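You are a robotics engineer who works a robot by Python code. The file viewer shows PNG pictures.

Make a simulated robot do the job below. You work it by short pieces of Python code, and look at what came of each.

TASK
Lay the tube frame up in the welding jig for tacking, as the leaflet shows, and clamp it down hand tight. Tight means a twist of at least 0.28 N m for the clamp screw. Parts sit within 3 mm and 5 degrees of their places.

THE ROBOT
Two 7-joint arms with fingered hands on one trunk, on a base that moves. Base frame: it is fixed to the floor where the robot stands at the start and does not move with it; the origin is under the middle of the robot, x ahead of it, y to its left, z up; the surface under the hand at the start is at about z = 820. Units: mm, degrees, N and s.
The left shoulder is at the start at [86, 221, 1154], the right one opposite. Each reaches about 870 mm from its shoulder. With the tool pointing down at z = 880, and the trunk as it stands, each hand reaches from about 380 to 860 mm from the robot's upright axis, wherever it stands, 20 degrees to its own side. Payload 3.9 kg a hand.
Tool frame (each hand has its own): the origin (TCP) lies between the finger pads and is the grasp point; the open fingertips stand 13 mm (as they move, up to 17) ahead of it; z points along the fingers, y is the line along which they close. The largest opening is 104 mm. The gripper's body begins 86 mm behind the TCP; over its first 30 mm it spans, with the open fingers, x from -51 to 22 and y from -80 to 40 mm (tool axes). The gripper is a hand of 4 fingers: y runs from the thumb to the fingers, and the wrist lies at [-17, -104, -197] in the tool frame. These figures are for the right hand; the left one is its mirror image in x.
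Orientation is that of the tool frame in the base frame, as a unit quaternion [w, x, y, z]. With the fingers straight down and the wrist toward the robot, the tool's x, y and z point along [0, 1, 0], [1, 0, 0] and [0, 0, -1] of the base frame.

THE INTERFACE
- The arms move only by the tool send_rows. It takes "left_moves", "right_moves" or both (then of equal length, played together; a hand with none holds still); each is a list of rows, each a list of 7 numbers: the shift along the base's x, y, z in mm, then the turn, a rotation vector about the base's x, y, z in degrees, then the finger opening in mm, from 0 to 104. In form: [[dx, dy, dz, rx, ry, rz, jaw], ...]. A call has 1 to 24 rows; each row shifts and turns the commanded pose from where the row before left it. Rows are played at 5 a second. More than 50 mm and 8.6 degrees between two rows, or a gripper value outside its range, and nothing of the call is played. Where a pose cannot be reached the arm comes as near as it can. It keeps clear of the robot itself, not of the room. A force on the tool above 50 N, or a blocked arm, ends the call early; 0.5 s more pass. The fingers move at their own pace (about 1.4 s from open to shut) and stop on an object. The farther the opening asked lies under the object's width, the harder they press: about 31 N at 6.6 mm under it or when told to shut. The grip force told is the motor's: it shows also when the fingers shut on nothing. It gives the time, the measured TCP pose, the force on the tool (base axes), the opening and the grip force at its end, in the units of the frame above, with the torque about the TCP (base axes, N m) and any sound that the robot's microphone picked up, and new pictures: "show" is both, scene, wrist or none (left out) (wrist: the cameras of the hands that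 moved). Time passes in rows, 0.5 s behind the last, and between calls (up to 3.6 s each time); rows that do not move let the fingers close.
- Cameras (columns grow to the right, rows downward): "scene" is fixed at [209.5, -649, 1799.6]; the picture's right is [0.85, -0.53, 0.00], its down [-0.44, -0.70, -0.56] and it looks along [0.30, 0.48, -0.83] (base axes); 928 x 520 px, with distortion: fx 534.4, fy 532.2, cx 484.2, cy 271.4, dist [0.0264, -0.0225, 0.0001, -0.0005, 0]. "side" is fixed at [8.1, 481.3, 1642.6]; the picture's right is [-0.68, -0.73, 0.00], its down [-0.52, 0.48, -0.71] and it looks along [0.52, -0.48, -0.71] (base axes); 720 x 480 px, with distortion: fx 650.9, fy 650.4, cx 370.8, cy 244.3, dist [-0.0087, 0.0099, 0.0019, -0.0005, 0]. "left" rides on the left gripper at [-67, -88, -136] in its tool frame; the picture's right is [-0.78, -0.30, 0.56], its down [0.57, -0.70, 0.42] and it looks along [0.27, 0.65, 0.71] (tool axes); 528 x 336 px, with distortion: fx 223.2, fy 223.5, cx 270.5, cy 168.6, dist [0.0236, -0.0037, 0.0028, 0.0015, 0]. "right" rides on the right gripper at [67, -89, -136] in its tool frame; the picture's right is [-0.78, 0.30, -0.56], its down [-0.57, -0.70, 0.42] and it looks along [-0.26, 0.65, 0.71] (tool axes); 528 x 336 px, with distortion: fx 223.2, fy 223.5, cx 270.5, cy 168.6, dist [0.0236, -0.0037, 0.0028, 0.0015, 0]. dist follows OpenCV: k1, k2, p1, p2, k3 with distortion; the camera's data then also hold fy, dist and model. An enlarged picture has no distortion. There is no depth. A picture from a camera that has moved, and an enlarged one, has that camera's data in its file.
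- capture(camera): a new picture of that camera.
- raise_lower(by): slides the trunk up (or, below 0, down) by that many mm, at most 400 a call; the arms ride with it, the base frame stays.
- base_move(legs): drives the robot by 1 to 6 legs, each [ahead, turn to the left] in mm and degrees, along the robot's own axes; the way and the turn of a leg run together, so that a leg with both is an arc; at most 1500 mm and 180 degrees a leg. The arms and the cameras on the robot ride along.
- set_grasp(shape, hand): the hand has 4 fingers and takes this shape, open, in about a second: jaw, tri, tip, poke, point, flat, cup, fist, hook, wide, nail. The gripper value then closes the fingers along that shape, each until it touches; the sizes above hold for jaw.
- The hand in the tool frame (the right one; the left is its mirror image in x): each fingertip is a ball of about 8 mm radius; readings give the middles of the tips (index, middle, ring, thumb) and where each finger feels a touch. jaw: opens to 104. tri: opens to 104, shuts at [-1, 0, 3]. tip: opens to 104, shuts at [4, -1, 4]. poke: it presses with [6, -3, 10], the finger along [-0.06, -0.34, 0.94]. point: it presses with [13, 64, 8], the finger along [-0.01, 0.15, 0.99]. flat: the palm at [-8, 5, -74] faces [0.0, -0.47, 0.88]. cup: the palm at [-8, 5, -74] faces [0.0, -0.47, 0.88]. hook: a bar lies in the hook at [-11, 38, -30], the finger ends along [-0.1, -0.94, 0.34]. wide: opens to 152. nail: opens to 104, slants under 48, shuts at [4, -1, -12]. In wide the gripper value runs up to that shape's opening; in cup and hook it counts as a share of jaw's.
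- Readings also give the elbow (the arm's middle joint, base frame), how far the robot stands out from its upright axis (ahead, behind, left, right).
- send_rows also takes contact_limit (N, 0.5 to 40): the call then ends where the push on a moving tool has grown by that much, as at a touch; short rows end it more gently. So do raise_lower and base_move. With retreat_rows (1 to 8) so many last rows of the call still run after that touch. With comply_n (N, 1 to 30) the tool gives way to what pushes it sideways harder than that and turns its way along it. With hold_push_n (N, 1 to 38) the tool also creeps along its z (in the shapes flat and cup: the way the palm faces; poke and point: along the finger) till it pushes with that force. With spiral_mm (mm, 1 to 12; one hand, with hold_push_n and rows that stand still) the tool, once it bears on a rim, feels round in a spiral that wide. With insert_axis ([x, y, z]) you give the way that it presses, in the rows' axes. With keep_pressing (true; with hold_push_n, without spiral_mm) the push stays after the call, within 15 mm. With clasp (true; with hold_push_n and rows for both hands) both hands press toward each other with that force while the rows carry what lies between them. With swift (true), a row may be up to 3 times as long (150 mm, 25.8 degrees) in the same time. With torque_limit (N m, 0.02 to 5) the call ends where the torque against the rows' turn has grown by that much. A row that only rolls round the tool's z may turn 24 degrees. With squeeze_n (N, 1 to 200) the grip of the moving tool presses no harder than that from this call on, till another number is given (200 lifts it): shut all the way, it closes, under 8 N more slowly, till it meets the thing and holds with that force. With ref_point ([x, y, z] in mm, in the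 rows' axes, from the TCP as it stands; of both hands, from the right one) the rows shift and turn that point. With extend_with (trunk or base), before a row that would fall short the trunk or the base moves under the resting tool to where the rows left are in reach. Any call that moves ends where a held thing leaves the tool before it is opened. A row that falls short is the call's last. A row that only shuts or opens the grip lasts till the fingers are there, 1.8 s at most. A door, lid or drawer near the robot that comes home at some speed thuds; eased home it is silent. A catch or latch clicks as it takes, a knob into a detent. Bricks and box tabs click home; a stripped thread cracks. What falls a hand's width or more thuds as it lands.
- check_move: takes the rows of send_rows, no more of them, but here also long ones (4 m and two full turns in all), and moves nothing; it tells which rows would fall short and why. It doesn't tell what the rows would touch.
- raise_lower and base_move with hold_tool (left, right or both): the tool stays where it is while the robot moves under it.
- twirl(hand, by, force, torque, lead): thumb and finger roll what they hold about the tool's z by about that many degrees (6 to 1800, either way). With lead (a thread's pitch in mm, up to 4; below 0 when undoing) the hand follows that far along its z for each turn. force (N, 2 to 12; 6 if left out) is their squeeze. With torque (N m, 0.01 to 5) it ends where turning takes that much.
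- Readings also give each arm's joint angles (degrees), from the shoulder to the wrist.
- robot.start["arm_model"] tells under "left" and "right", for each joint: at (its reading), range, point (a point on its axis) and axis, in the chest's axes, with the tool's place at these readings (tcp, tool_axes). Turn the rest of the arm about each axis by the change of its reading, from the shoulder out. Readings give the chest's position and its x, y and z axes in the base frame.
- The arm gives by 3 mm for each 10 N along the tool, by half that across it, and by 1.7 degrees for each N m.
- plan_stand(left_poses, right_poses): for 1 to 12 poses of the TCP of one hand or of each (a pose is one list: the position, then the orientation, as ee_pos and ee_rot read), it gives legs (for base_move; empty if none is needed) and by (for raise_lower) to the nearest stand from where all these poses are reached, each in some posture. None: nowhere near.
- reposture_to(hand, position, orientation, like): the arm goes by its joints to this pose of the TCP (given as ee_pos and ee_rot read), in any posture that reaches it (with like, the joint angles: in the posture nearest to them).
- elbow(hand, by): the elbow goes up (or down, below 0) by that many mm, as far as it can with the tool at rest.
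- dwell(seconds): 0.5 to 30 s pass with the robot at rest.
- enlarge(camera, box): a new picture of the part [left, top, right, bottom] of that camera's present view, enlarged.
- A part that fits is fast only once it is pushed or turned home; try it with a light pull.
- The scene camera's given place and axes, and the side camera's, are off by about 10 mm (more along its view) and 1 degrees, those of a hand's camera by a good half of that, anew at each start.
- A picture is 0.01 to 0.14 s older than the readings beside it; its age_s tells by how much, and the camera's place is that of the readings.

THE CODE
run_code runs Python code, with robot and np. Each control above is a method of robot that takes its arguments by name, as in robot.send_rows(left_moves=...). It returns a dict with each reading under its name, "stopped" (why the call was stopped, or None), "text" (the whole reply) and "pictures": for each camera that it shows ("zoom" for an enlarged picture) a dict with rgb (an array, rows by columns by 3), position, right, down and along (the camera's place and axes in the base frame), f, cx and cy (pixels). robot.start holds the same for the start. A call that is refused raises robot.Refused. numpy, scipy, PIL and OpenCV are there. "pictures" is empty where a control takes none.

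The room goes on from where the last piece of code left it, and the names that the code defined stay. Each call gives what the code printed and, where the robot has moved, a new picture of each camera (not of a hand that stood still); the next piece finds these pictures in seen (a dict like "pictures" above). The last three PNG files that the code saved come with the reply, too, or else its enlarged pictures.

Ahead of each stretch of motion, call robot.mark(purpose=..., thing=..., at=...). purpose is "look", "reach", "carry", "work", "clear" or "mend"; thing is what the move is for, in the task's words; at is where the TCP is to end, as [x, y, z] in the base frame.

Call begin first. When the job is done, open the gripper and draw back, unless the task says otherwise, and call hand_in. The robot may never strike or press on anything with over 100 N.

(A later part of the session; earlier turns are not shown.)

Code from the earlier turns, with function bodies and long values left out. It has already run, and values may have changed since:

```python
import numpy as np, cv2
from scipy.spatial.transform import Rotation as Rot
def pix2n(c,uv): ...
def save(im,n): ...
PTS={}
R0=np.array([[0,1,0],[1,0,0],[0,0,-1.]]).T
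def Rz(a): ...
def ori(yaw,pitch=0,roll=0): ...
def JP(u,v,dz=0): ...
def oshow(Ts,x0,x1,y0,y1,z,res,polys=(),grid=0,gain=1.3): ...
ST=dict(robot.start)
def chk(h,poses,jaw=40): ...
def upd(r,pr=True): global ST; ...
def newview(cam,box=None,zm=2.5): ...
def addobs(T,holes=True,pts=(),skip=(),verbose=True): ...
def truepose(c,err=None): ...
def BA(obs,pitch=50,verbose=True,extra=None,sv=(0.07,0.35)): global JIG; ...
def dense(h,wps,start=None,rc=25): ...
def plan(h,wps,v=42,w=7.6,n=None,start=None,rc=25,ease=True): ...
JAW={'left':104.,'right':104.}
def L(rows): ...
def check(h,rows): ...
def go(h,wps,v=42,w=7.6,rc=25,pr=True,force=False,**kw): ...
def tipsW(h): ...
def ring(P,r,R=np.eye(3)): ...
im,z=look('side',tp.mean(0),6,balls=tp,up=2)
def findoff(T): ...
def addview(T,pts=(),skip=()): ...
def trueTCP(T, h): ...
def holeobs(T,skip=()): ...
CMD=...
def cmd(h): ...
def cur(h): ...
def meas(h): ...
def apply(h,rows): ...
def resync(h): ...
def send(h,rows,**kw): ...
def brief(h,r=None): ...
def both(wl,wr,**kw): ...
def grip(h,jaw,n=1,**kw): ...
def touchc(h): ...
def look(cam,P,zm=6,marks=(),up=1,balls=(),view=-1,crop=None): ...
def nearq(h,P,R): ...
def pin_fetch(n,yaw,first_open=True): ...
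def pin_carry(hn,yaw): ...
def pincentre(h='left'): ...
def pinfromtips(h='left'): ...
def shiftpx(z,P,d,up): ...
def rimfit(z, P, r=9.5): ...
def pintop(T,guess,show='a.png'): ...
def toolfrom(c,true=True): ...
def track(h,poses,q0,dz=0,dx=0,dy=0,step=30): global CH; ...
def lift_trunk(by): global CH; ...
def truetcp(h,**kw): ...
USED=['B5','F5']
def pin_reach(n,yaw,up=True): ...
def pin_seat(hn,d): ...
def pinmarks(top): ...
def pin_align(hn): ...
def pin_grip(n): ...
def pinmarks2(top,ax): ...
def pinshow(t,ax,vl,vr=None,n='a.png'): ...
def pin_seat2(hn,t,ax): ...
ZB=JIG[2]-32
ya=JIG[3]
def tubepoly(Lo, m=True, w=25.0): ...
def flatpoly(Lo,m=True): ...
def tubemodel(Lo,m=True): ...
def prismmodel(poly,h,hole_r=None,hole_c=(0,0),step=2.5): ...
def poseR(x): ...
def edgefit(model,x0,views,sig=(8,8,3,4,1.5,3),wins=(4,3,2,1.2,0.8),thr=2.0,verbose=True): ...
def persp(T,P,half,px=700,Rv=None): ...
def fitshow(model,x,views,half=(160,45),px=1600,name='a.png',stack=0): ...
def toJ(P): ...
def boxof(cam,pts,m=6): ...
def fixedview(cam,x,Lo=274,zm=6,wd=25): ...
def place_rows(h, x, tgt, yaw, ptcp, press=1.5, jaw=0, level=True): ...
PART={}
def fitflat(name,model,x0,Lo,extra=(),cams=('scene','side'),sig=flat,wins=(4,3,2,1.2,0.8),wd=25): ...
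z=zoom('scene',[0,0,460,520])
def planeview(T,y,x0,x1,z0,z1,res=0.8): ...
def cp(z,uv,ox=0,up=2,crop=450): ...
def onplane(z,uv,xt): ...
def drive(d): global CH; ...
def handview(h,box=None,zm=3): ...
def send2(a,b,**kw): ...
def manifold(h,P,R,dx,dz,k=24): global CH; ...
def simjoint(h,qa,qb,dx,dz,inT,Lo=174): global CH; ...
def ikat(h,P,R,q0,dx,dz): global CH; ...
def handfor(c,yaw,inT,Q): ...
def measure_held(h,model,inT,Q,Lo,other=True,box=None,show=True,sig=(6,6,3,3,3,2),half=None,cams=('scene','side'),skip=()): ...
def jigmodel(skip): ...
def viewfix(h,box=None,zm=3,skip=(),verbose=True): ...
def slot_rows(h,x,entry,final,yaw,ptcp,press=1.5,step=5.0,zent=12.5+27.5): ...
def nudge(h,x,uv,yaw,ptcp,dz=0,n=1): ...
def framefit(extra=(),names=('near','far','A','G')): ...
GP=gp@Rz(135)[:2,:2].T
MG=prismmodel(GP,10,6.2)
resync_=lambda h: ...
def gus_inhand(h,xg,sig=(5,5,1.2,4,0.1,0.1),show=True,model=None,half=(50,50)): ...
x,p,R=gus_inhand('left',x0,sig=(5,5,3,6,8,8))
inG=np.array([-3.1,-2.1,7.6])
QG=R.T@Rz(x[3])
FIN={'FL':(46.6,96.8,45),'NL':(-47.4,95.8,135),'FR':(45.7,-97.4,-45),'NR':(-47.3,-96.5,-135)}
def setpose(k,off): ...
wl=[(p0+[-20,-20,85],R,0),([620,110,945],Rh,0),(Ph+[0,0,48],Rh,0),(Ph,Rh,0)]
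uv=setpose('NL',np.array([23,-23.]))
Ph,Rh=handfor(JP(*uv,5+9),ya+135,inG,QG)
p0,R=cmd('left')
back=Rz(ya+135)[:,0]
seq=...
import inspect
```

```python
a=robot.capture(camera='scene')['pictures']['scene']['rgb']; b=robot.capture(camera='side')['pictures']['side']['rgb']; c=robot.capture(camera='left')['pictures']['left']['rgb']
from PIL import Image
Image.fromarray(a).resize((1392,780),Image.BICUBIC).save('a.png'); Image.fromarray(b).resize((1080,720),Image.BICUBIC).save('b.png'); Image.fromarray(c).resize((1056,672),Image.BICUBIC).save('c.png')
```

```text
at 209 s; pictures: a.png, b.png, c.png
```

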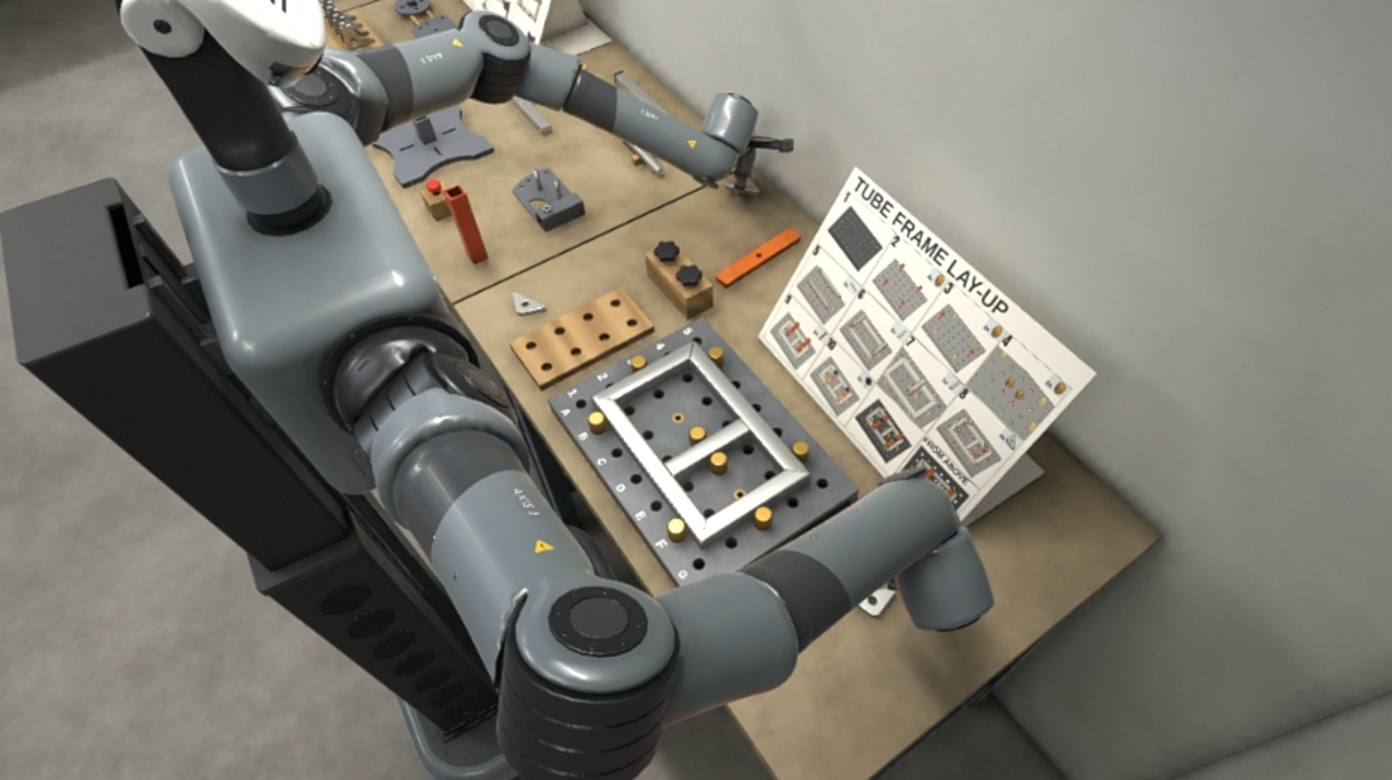

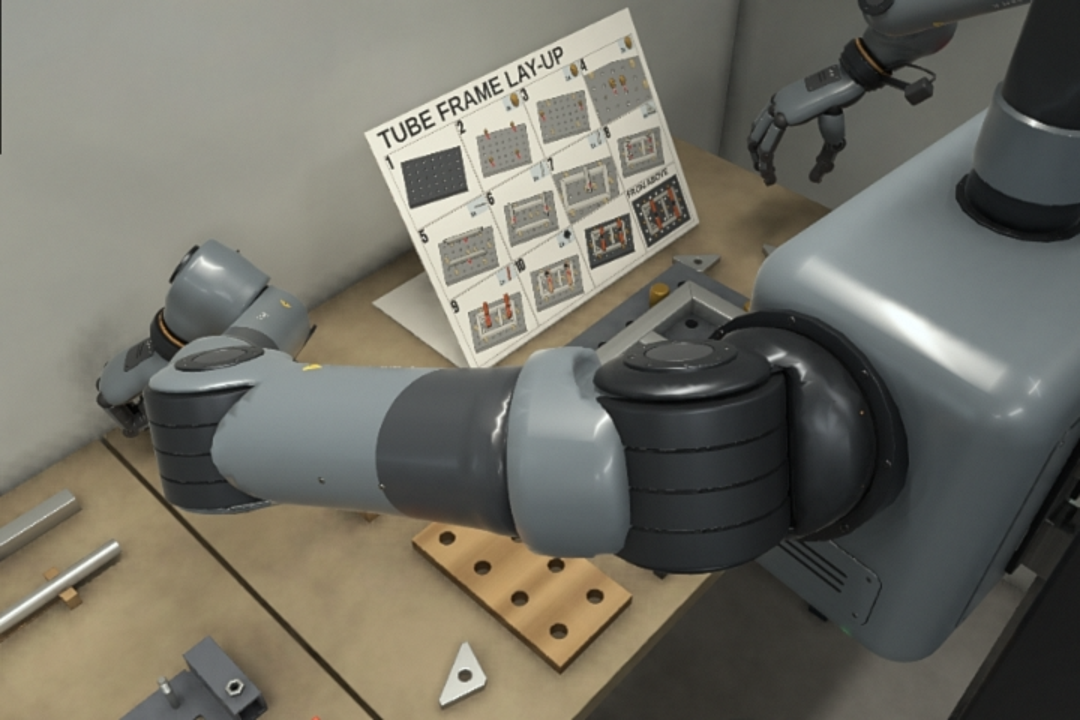

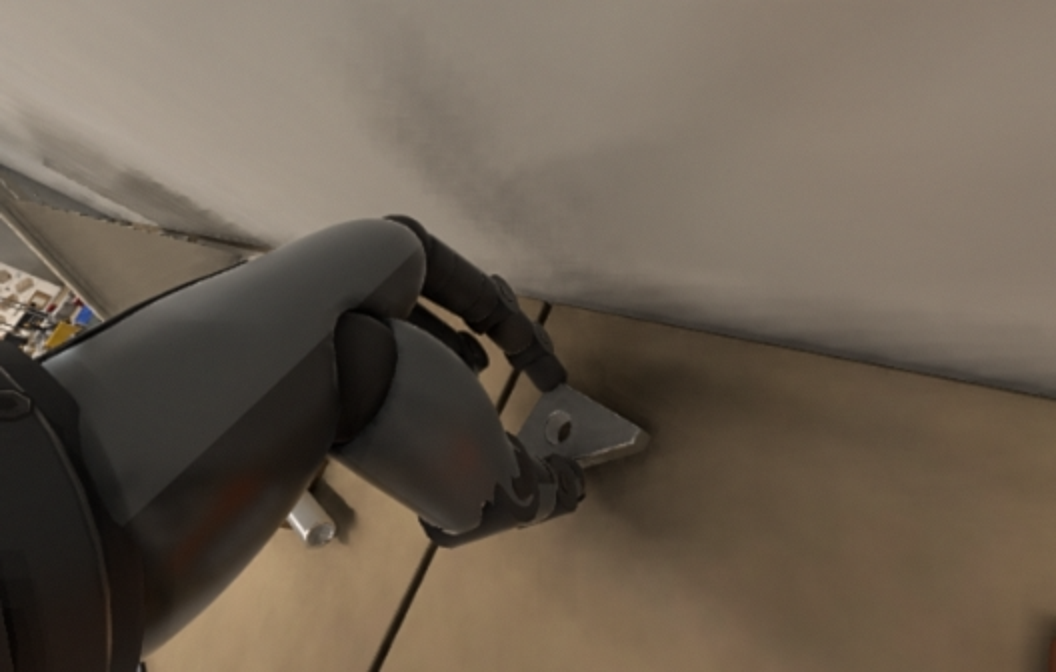

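```python
uv=setpose('NL',[23,-23]); Ph,Rh=handfor(JP(*uv,14),ya+135,inG,QG); print(Ph)
p0,_=cmd('left')
robot.mark(purpose='carry',thing='gusset for the near-left corner',at=[float(v) for v in Ph-[0,0,9]])
wps=[(p0+[-25,-20,90],ori(40),0),([660,170,945],ori(-40),0),([540,60,945],ori(-120),0),(Ph+[0,0,52],Rh,0),(Ph+[0,0,22],Rh,0)]
rows=plan('left',wps); print(len(rows))
print(chk('left',[(w[0],w[1]) for w in wps]+[(Ph,Rh)],0)['text'])
r=go('left',wps)
x,p,R=measure_held('left',MG,inG,QG,70,other=False,half=(60,45))
```

```text
[437.15194159 -56.22849787 874.47160805]
37
every row is in reach
left fingertips at the last pose, as now bent (base frame): [[424.0, -41.0, 870.0], [435.0, -67.0, 931.0], [429.0, -86.0, 938.0], [458.0, -69.0, 871.0]]
left t214.2 [556.4  75.6 944.4] m-c [0. 0. 0.] [0. 0. 0.] ypr [-108.5    0.2    0.4] F [-0.1, 0.4, -0.4] T [-0.02, -0.01, 0.02] gap 5.0 gf 0.2 q [ 78  67 -88 117 120 -48 -60] elb [ 402  421 1280] | stop: stopped in row 24 (left hand): the held thing left the tool; the commanded pose is now the measured one
time_s: 214.2
left_ee_pos: [556.4, 75.6, 944.4]
left_ee_rot: [-0.001, 0.987, -0.161, 0.004]
left_ft_force: [-0.1, 0.4, -0.4]
left_wrist_torque: [-0.02, -0.01, 0.02]
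left_finger_gap: 5.0
left_grasp_force: 0.2
left_shape: tip
left_fingertips: [[-8.4, 11.0, 4.1], [10.8, -4.2, -46.2], [30.3, -6.7, -54.1], [-0.3, -12.4, 3.0]]
left_joint angles: [78.1, 66.6, -87.5, 116.8, 119.6, -47.6, -59.6]
left_elbow: [402.1, 420.9, 1280.0]
right_ee_pos: [560.1, -428.6, 953.7]
right_ee_rot: [0.001, 0.394, 0.919, 0.002]
right_ft_force: [0.4, 0.2, -0.4]
right_wrist_torque: [-0.02, 0.0, -0.01]
right_finger_gap: 38.5
right_grasp_force: 0.0
right_shape: jaw
right_fingertips: [[8.5, 28.8, 3.5], [-10.8, 28.0, 4.1], [-31.9, 27.9, 1.1], [0.0, -28.8, 3.7]]
right_joint angles: [27.3, 111.7, -52.0, 112.2, 138.2, -33.0, -57.1]
right_elbow: [200.8, -498.6, 1341.1]
left joints allow a turn about the tool's z of: [150.0, -30.0]
trunk travel left (down, up): [-697.0, 243.0]
robot x, y, heading: [108.4, -0.1, -0.1]
stands out: [550.0, 235.0, 496.0, 567.0]
chest position: [106.4, 1.8, 1245.7]
chest axes: [[1.0, -0.0005, 0.0004], [0.0005, 1.0, -0.001], [-0.0004, 0.001, 1.0]]
stopped in row 24 (left hand): the held thing left the tool; the commanded pose is now the measured one
view left 10 holes; corr [ 0.7 -1.   1.4] rms 0.04
fit [ 554.43   79.85  937.89 -128.44    1.94   -6.55] sd [0.06 0.08 0.08 0.21 0.46 0.23] inl 61 / 89
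in jig [ 99.6  197.91  85.04] yaw-ya -132.83 true-cmd [ 0.1 -0.1 -0.1] in tool [-3.4 -3.5  6.4]
at 214 s; pictures: scene, left, side
```

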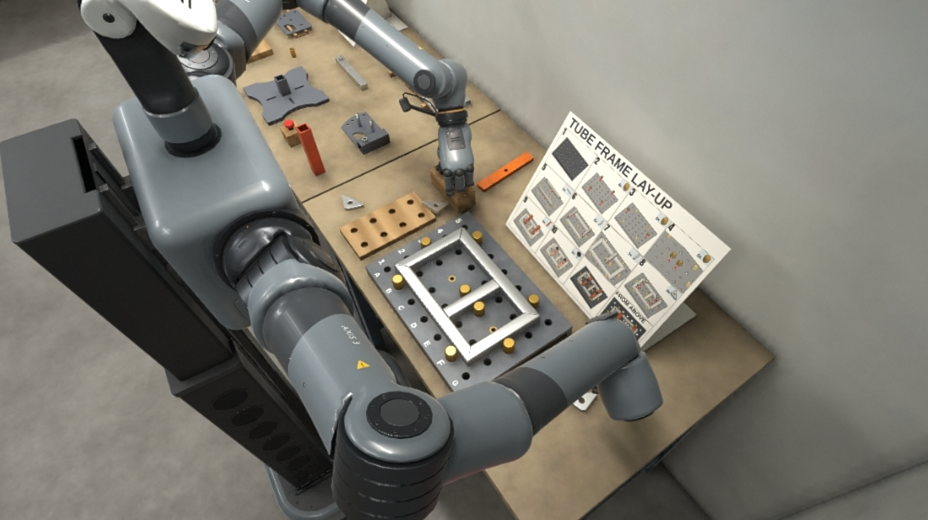

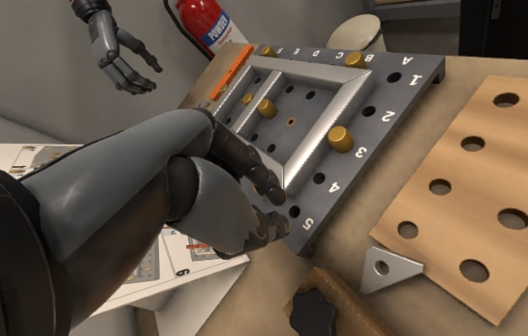

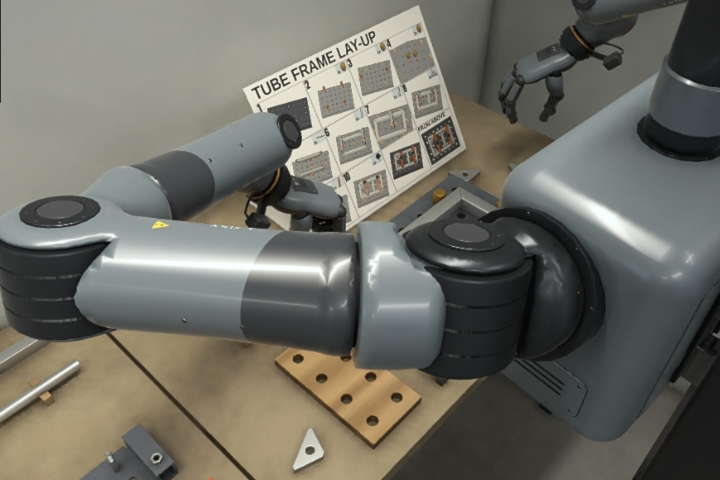

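```python
T=handview('left',[250,190,480,336],4)
im=oshow([T],470,650,60,260,ZB+10,4.0,grid=20,gain=1.5); save(im,'a.png') if im is not None else None
im2,z=look('scene',np.array([560,150,ZB+10]),6); save(im2,'b.png')
z=robot.enlarge(camera='left',box=[330,210,470,320])['pictures']['zoom']; save(z['rgb'],'c.png')
print(r['text'][:300])
```

```text
Traceback (most recent call last):
  File "code96", line 2, in <module>
    im=oshow([T],470,650,60,260,ZB+10,4.0,grid=20,gain=1.5); save(im,'a.png') if im is not None else None
                                                             ~~~~^^^^^^^^^^^^
  File "code8", line 43, in save
    def save(im,n): Image.fromarray(im).save(n)
                    ~~~~~~~~~~~~~~~^^^^
AttributeError: 'list' object has no attribute '__array_interface__'
at 214 s; pictures: 1120_zoom.png, 1121_zoom.png, 1122_zoom.png
```

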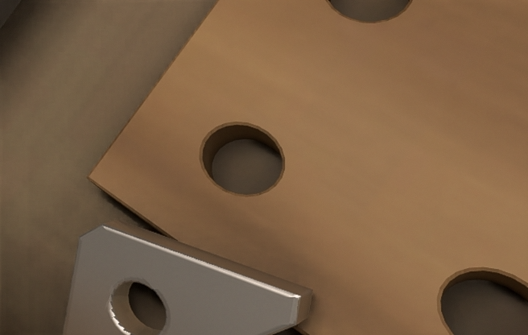

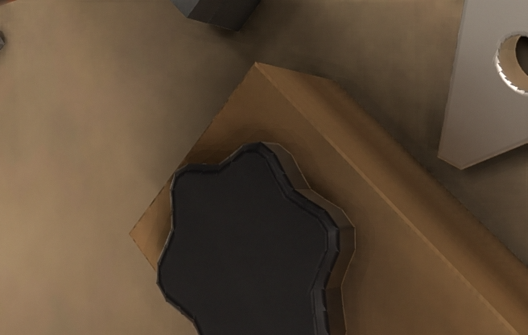

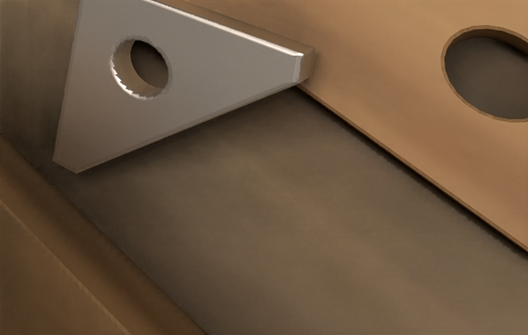

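```python
im2,z=look('scene',np.array([550,140,ZB+10]),6); save(im2,'b.png')
z=robot.enlarge(camera='left',box=[290,190,500,325])['pictures']['zoom']; save(cv2.resize(z['rgb'],None,fx=2,fy=2),'c.png')
ims=oshow([T],470,650,60,260,ZB+10,4.0,grid=20,gain=1.5); save(ims[0],'a.png')
```

```text
at 214 s; pictures: b.png, c.png, a.png
```

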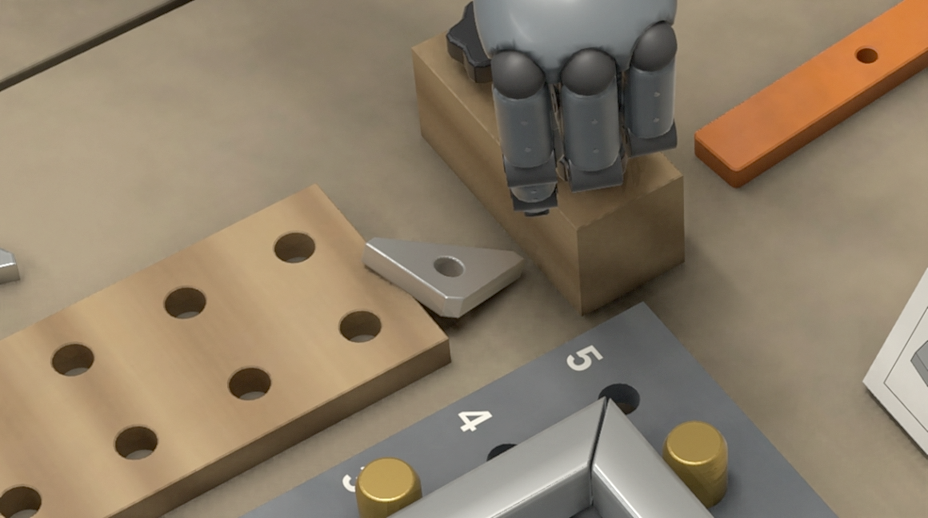

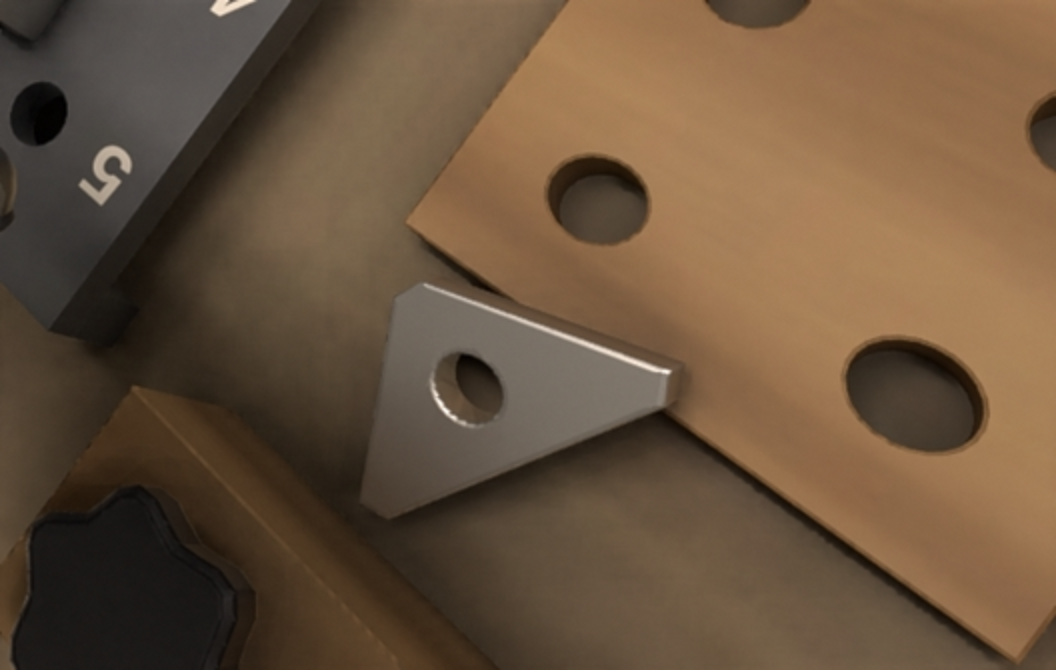

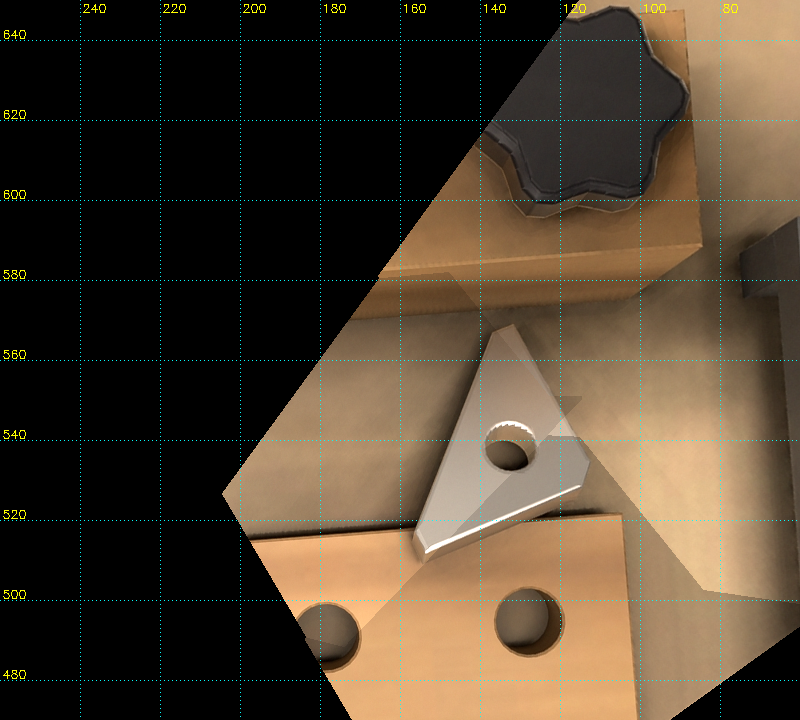

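```python
Tl,ob=viewfix('left',box=[150,20,528,336],zm=4,skip=USED)
zs=robot.enlarge(camera='scene',box=[400,185,470,224])['pictures']['zoom']; zs['cam']='scene'; zs['view']=-1
zl=robot.enlarge(camera='left',box=[345,235,440,296])['pictures']['zoom']; zl['cam']='left'; zl['view']=Tl[0]['view']
save(zs['rgb'],'a.png'); save(cv2.resize(zl['rgb'],None,fx=2,fy=2),'b.png')
Pm,_=MG(np.array([0,0,100.])); print(np.round(Pm[:70:3],1))
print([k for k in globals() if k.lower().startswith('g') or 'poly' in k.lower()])
print(PTS.keys(), PART.keys())
```

```text
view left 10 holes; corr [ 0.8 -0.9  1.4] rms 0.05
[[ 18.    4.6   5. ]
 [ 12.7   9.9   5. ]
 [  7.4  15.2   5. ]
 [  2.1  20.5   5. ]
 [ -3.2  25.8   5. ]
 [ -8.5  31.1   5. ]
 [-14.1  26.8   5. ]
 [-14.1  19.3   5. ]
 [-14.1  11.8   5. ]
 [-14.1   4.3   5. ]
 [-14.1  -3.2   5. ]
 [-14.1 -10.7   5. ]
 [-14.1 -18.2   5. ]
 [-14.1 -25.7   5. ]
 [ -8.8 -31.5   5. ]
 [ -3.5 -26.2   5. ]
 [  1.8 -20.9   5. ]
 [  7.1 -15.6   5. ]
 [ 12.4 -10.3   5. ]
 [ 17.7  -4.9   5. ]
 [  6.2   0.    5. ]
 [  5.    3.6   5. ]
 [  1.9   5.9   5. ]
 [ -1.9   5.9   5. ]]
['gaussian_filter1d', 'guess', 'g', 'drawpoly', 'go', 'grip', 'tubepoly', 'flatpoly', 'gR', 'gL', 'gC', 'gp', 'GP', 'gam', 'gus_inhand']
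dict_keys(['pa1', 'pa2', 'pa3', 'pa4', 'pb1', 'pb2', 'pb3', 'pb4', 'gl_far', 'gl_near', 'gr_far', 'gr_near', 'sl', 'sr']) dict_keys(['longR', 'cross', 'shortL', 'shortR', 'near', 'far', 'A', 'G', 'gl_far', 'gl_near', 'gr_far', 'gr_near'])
at 214 s; pictures: a.png, b.png
```

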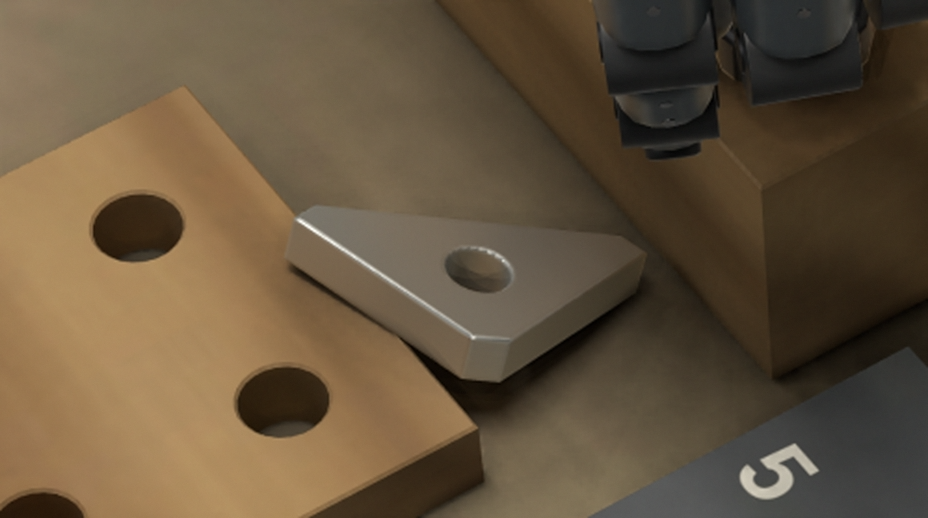

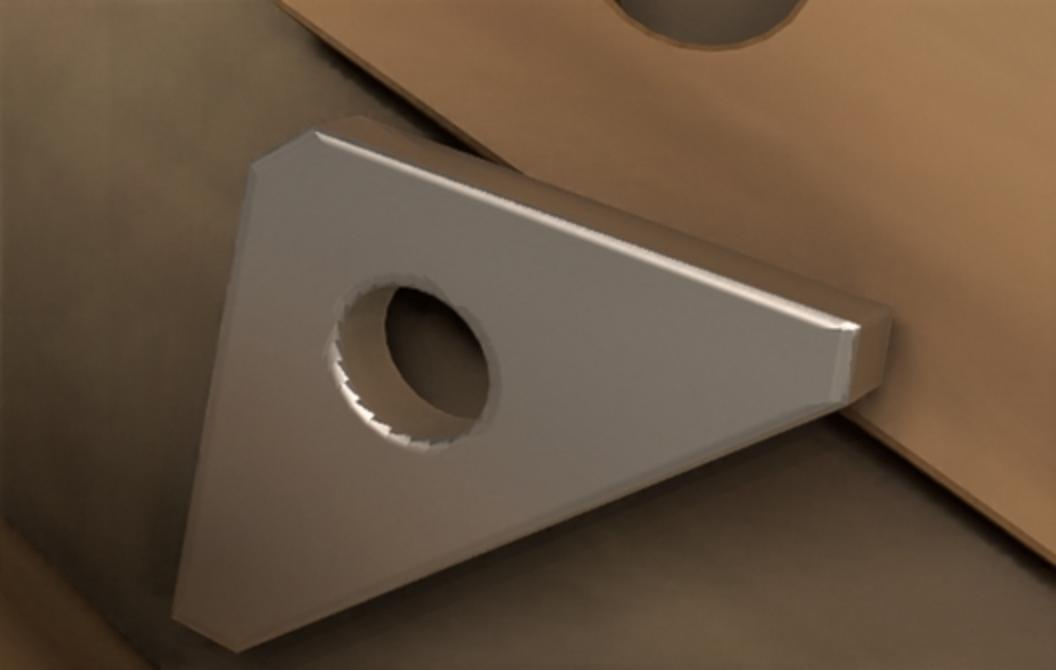

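```python
print(GP)
def ray(c,uv):
    Rc,pc=truepose(c); n=pix2n(c,[uv])[0]; d=Rc@np.r_[n,1]; return pc,d/np.linalg.norm(d)
def tri2(obs):
    A=np.zeros((3,3));b=np.zeros(3)
    for c,uv in obs:
        pc,d=ray(c,uv); M=np.eye(3)-np.outer(d,d); A+=M; b+=M@pc
    X=np.linalg.solve(A,b); return X,[round(float(np.linalg.norm(np.cross(X-ray(c,uv)[0],ray(c,uv)[1]))),2) for c,uv in obs]
pr={'hiTipA':((299,216),(856,328)),'hiTipB':((314,205),(848,402)),'chA':((474,337),(315,131)),'chB':((511,339),(251,166)),'loA':((645,251),(172,616)),'loB':((624,236),(237,653)),'hole':((479,269),(413,362))}
Xs={}
for k,(a,b) in pr.items():
    X,e=tri2([(zs,a),(zl,(np.array(b)+0.5)/2-0.5)]); Xs[k]=X; print(k,np.round(X,1),e)
x0=np.r_[Xs['hole']-[1,0,5],-112,0,-15]
Vs=fixedview('scene',x0,70)
xg=edgefit(MG,x0,[Tl,Vs],(5,5,4,8,10,10),wins=(4,3,2,1.2,0.8))
fitshow(MG,xg,[Tl,Vs],(50,50),600,stack=1)
print(np.round(poseR(xg),2))
```

```text
[[ 19.09188309   3.53553391]
 [ -9.89949494  32.52691193]
 [-14.14213562  28.28427125]
 [-14.14213562 -28.28427125]
 [ -9.89949494 -32.52691193]
 [ 19.09188309  -3.53553391]]
hiTipA [514.  154.3 849. ] [0.42, 0.42]
hiTipB [518.4 156.8 847.1] [0.14, 0.14]
chA [529.3 117.  844.3] [0.22, 0.22]
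chB [535.3 114.5 842.6] [0.16, 0.16]
loA [570.4 130.3 830.2] [0.08, 0.08]
loB [568.7 135.6 830. ] [0.32, 0.32]
hole [538.7 133.2 841. ] [0.2, 0.2]
fit [ 536.88  133.09  836.27 -110.27   -8.75  -17.09] sd [0.04 0.03 0.06 0.12 0.2  0.15] inl 173 / 175
[[-0.34  0.88  0.33]
 [-0.93 -0.37  0.03]
 [ 0.15 -0.29  0.94]]
at 214 s; pictures: a.png
```

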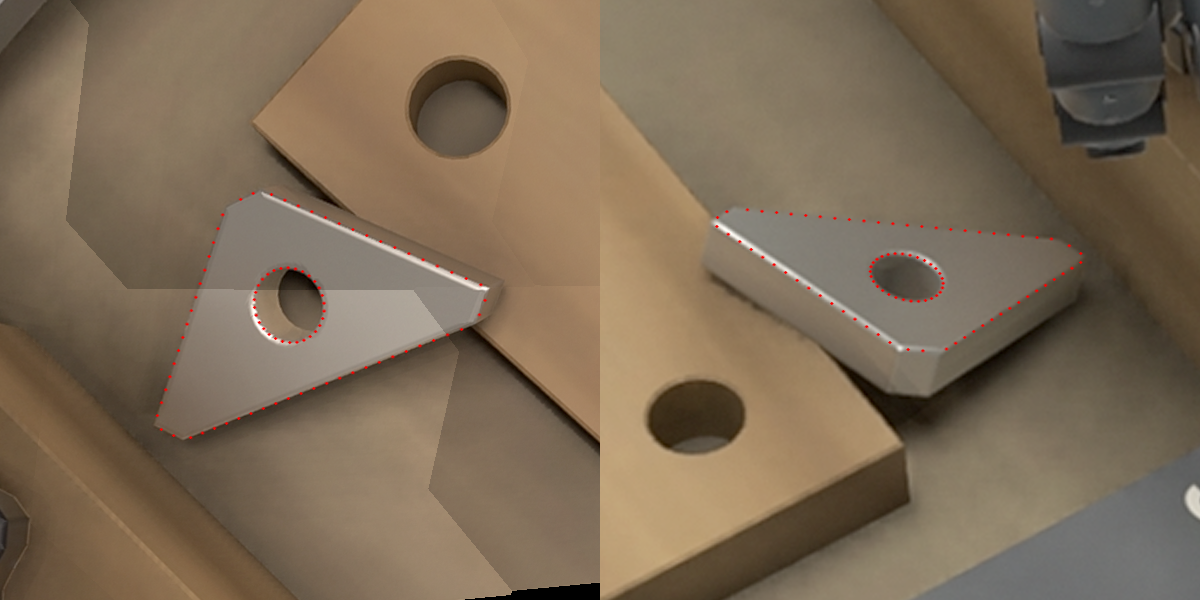

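```python
PART['gl_far']=xg.copy(); Rg=poseR(xg)
mid=xg[:3]+Rg@np.array([2.5,0,0])
q0=np.array(ST['left_joint angles']); print(ST['chest position'])
print(ST['arm_model']['left'] if 'arm_model' in ST else '')
pc,Rc=cmd('left')
for name,psi in (('thumb on chamfer',180+11),('index on chamfer',11)):
    for f in (1,0.5,0):
        Rt=Rot.from_rotvec(Rot.from_matrix(Rg@Rz(-xg[3])).as_rotvec()*f).as_matrix()@Rz(xg[3])@ori(psi)
        P=mid-Rt@np.array([-4.2,-0.5,5])
        if psi>100: poses=[(np.array([550,90,935]),ori(-190)),(P+[10,0,60],Rt),(P,Rt)]
        else: poses=[(P+[0,0,60],Rt),(P,Rt)]
        print(name,f,np.round(P,1)); print('  ',chk('left',poses,44)['text'][:330].replace('\n',' | '))
        print('  ',track('left',[(pc,Rc)]+poses,q0,dz=100,dx=108)[-1])
# block corners
for a in [(762,188),(771,377),(185,86),(478,428),(483,481)]:
    pc_,d=ray(zs,a); print(a,[np.round(pc_+d*(z-pc_[2])/d[2],1) for z in (ZB,ZB+16,ZB+50)])
```

```text
[106.4, 1.8, 1245.7]
{'at': [49.67, 43.96, -10.1, 118.69, 47.14, -115.15, 41.61], 'range': [[-66.0, 170.0], [-23.0, 147.0], [-147.0, 147.0], [2.0, 144.0], [-164.0, 164.0], [-115.0, 115.0], [-172.0, 172.0]], 'point': [[69.8, 153.6, 0.1], [85.5, 221.0, 7.0], [144.5, 273.1, -29.3], [303.1, 384.1, -95.6], [361.9, 329.2, -16.2], [460.6, 236.0, 181.4], [493.7, 236.0, 137.5]], 'axis': [[0.0, -0.9554, -0.2955], [0.6471, -0.2252, 0.7284], [-0.6807, -0.6011, 0.4189], [0.2246, -0.7154, -0.6616], [-0.285, 0.601, -0.7467], [-0.5302, -0.7478, -0.3995], [-0.6017, -0.0001, 0.7987]], 'slides': [False, False, False, False, False, False, False], 'tcp': [565.0, 219.2, -15.1], 'tool_axes': [[-0.0002, 1.0, -0.0001], [1.0, 0.0002, -0.0001], [-0.0001, -0.0001, -1.0]]}
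thumb on chamfer 1 [533.8 132.2 842.6]
   left hand would fall short: row 2, 3 (row 2: joint 6, 7 at its end (1 is at the shoulder); short by 19.0 mm and 33.0 degrees; another posture of the arm reaches the last pose; with extend_with the robot looks for a place from which the rows are in reach) | left fingertips at the last pose, as now bent (base frame): [[542.0, 140.0,
   [  89   38 -114  110   90  -85 -172] e114 m0 w-120 elb[ 477  298 1274]
thumb on chamfer 0.5 [532.9 132.1 842.2]
   left hand would fall short: row 2, 3 (row 2: joint 7 at its end (1 is at the shoulder); short by 14.0 mm and 25.0 degrees; another posture of the arm reaches the last pose; with extend_with the robot looks for a place from which the rows are in reach) | left fingertips at the last pose, as now bent (base frame): [[542.0, 140.0, 83
   [ 101   32 -126  115   90  -73 -172] e61 m0 w-71 elb[ 482  253 1319]
thumb on chamfer 0 [532.  131.9 841.7]
   left hand would fall short: row 2, 3 (row 2: joint 7 at its end (1 is at the shoulder); short by 8.0 mm and 12.0 degrees; another posture of the arm reaches the last pose; with extend_with the robot looks for a place from which the rows are in reach) | left fingertips at the last pose, as now bent (base frame): [[542.0, 140.0, 838
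   [ 104   28 -131  119   84  -70 -172] e2 m0 w-14 elb[ 482  228 1330]
index on chamfer 1 [541.5 129.7 840.1]
   every row is in reach | left fingertips at the last pose, as now bent (base frame): [[532.0, 121.0, 840.0], [568.0, 133.0, 881.0], [589.0, 132.0, 881.0], [543.0, 141.0, 836.0]]
   [ 39  53 -54  96 109 -73 -60] e0 m42 w43 elb[ 359  420 1121]
index on chamfer 0.5 [540.9 129.6 840.9]
   every row is in reach | left fingertips at the last pose, as now bent (base frame): [[531.0, 121.0, 839.0], [561.0, 132.0, 885.0], [581.0, 132.0, 889.0], [543.0, 141.0, 837.0]]
   [ 41  61 -60 106 106 -61 -59] e0 m38 w33 elb[ 350  442 1149]
index on chamfer 0 [540.1 129.6 841.7]
   every row is in reach | left fingertips at the last pose, as now bent (base frame): [[531.0, 121.0, 838.0], [552.0, 131.0, 889.0], [571.0, 131.0, 896.0], [543.0, 141.0, 839.0]]
   [ 46  68 -70 116  99 -47 -57] e0 m28 w24 elb[ 347  458 1184]
(762, 188) [array([599.9, 140.2, 820.8]), array([593.4, 127.3, 836.8]), array([579.7, 100.1, 870.8])]
(771, 377) [array([579.1,  99.8, 820.8]), array([572.9,  87.6, 836.8]), array([559.9,  61.8, 870.8])]
(185, 86) [array([520.1, 217.3, 820.8]), array([514.9, 203.2, 836.8]), array([504. , 173.3, 870.8])]
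(478, 428) [array([528. , 116.4, 820.8]), array([522.8, 103.9, 836.8]), array([511.5,  77.5, 870.8])]
(483, 481) [array([523. , 105. , 820.8]), array([517.8,  92.8, 836.8]), array([506.8,  66.8, 870.8])]
at 214 s; pictures: scene, side
```

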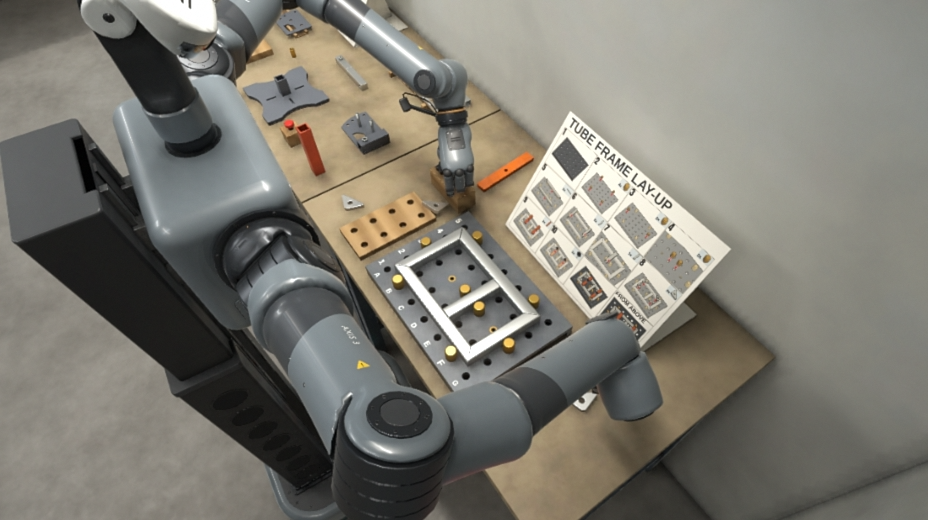

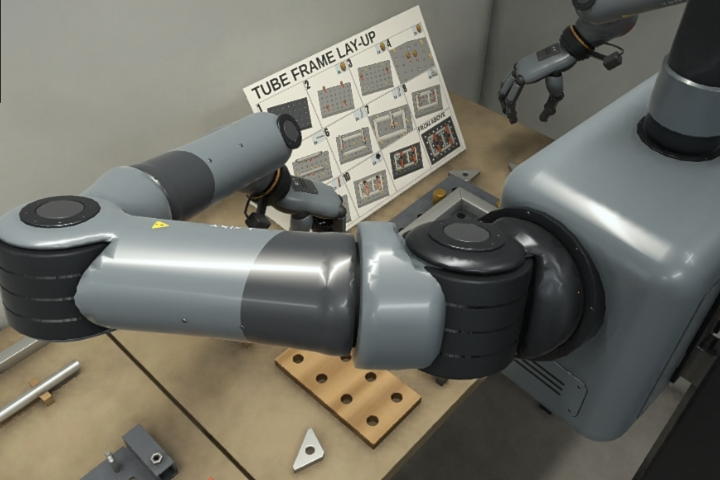

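```python
robot.mark(purpose='mend',thing='fallen gusset',at=[540.,130.,842.])
r=upd(robot.set_grasp(shape='nail',hand='left')); print(ST['left_fingertips'],ST['left_finger_gap']); JAW['left']=ST['left_finger_gap']
Rt=Rz(xg[3])@ori(11)
r=go('left',[([548,100,925],Rt,60),([540,129,880],Rt,44)])
print(ST['left_fingertips'],ST['left_finger_gap'])
im2,z=look('scene',np.array([540,130,880.]),6); save(im2,'a.png')
z=robot.enlarge(camera='left',box=[190,130,400,264])['pictures']['zoom']; save(cv2.resize(z['rgb'],None,fx=2,fy=2),'b.png')
im3,z=look('right',np.array([540,130,880.]),6,up=2); save(im3,'c.png')
```

```text
[[-12.3, 53.0, 5.1], [11.0, -3.3, -45.7], [30.3, -6.7, -54.1], [0.2, -57.4, 2.2]] 94.1
left t216.7 [540.7 128.4 880.6] m-c [ 0.7 -0.6  0.6] [-0.3 -0.3 -0.3] ypr [-99.5  -0.2   0.4] F [-0.1, 0.4, 0.0] T [-0.02, 0.02, 0.03] gap 47.1 gf 0.1 q [ 71  73 -93 119 114 -38 -60] elb [ 374  447 1267] | stop: None
[[-10.3, 29.9, -10.5], [11.3, -3.2, -45.0], [30.3, -6.7, -54.1], [-0.9, -31.0, -12.5]] 47.1
at 217 s; pictures: scene, left, side, a.png, b.png, c.png
```

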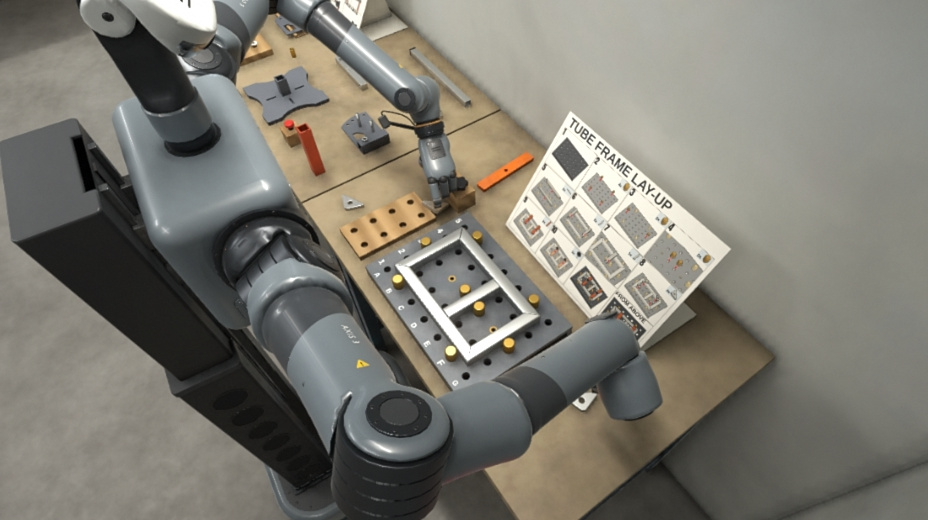

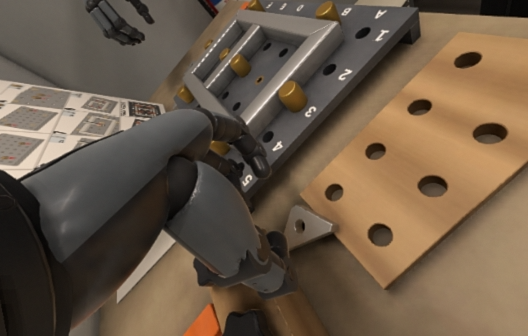

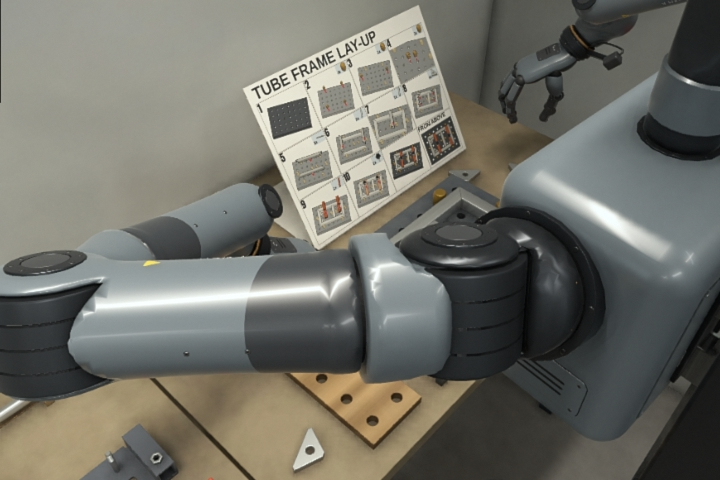

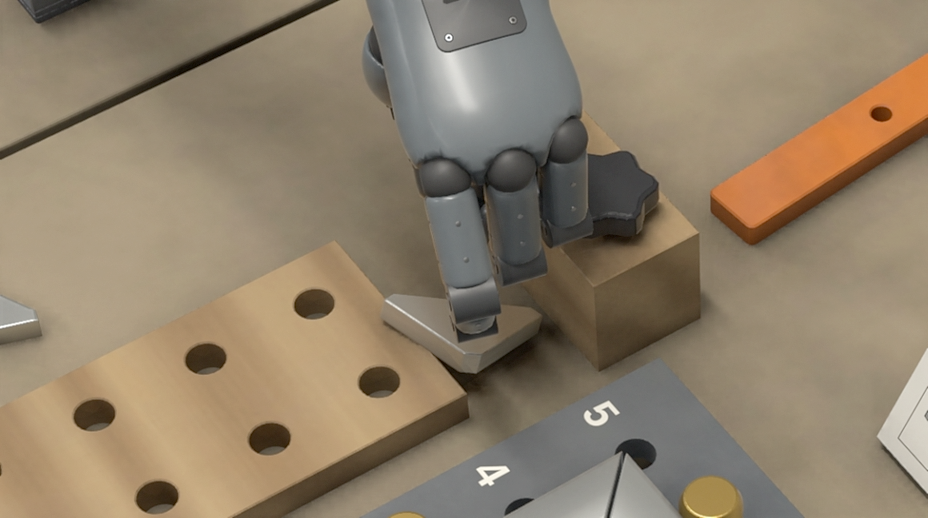

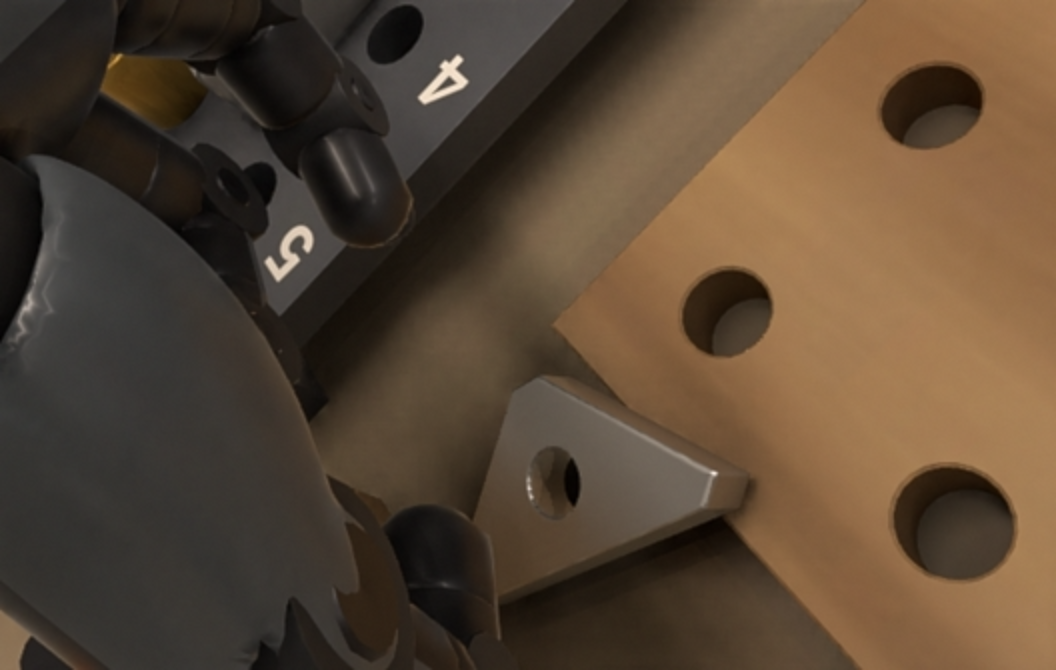

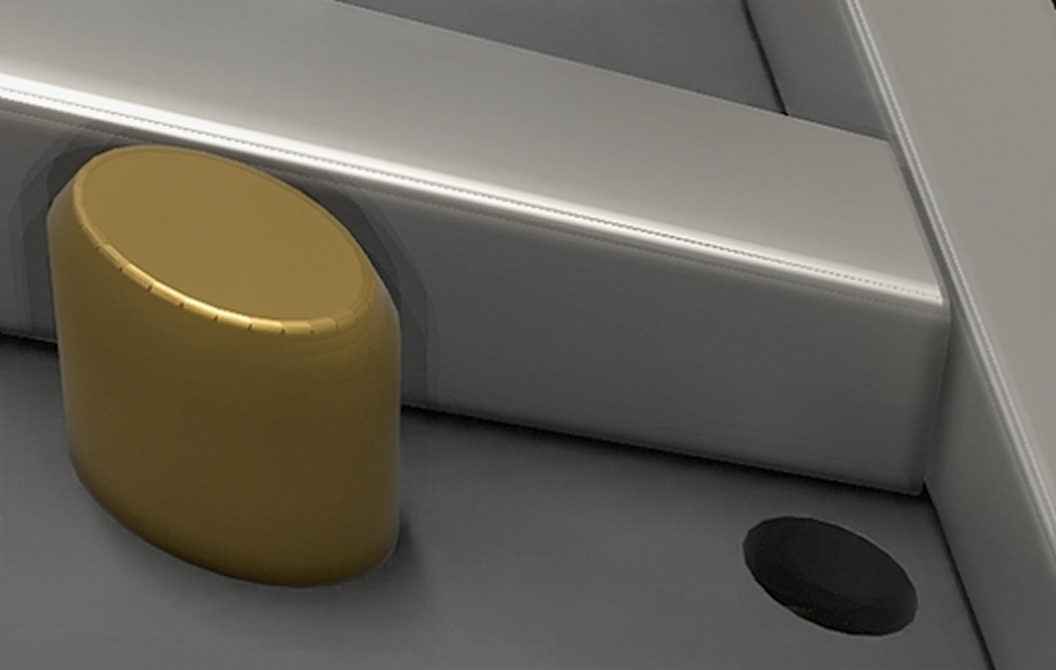

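```python
Tl,ob=viewfix('left',box=[150,0,528,336],zm=4,skip=USED); p,R=toolfrom(Tl[0]); print(p-CMD['left'][0])
tips=np.array(ST['left_fingertips']); W=p+tips@R.T; print(W)
def tipview(cam,P,W,view=-1,up=2,crop=260):
    im,z=look(cam,P,6,up=up,view=view,balls=W,crop=crop); im=np.uint8(255*(im/255.)**0.7); return im
a=tipview('left',W[0],[W[0]],Tl[0]['view']); b=tipview('left',W[3],[W[3]],Tl[0]['view'])
c=tipview('scene',W[0],[W[0]],up=4)
save(np.hstack([a,b,c]),'a.png')
```

```text
view left 7 holes; corr [-0.3 -0.9  0.4] rms 0.04
[0.01548354 0.60745463 0.66138713]
[[524.89065129 101.83138597 891.154263  ]
 [551.49798585 130.99419145 925.70857567]
 [570.77634097 131.33772036 934.88937148]
 [544.17709856 160.35782977 893.11852575]]
at 217 s; pictures: a.png
```

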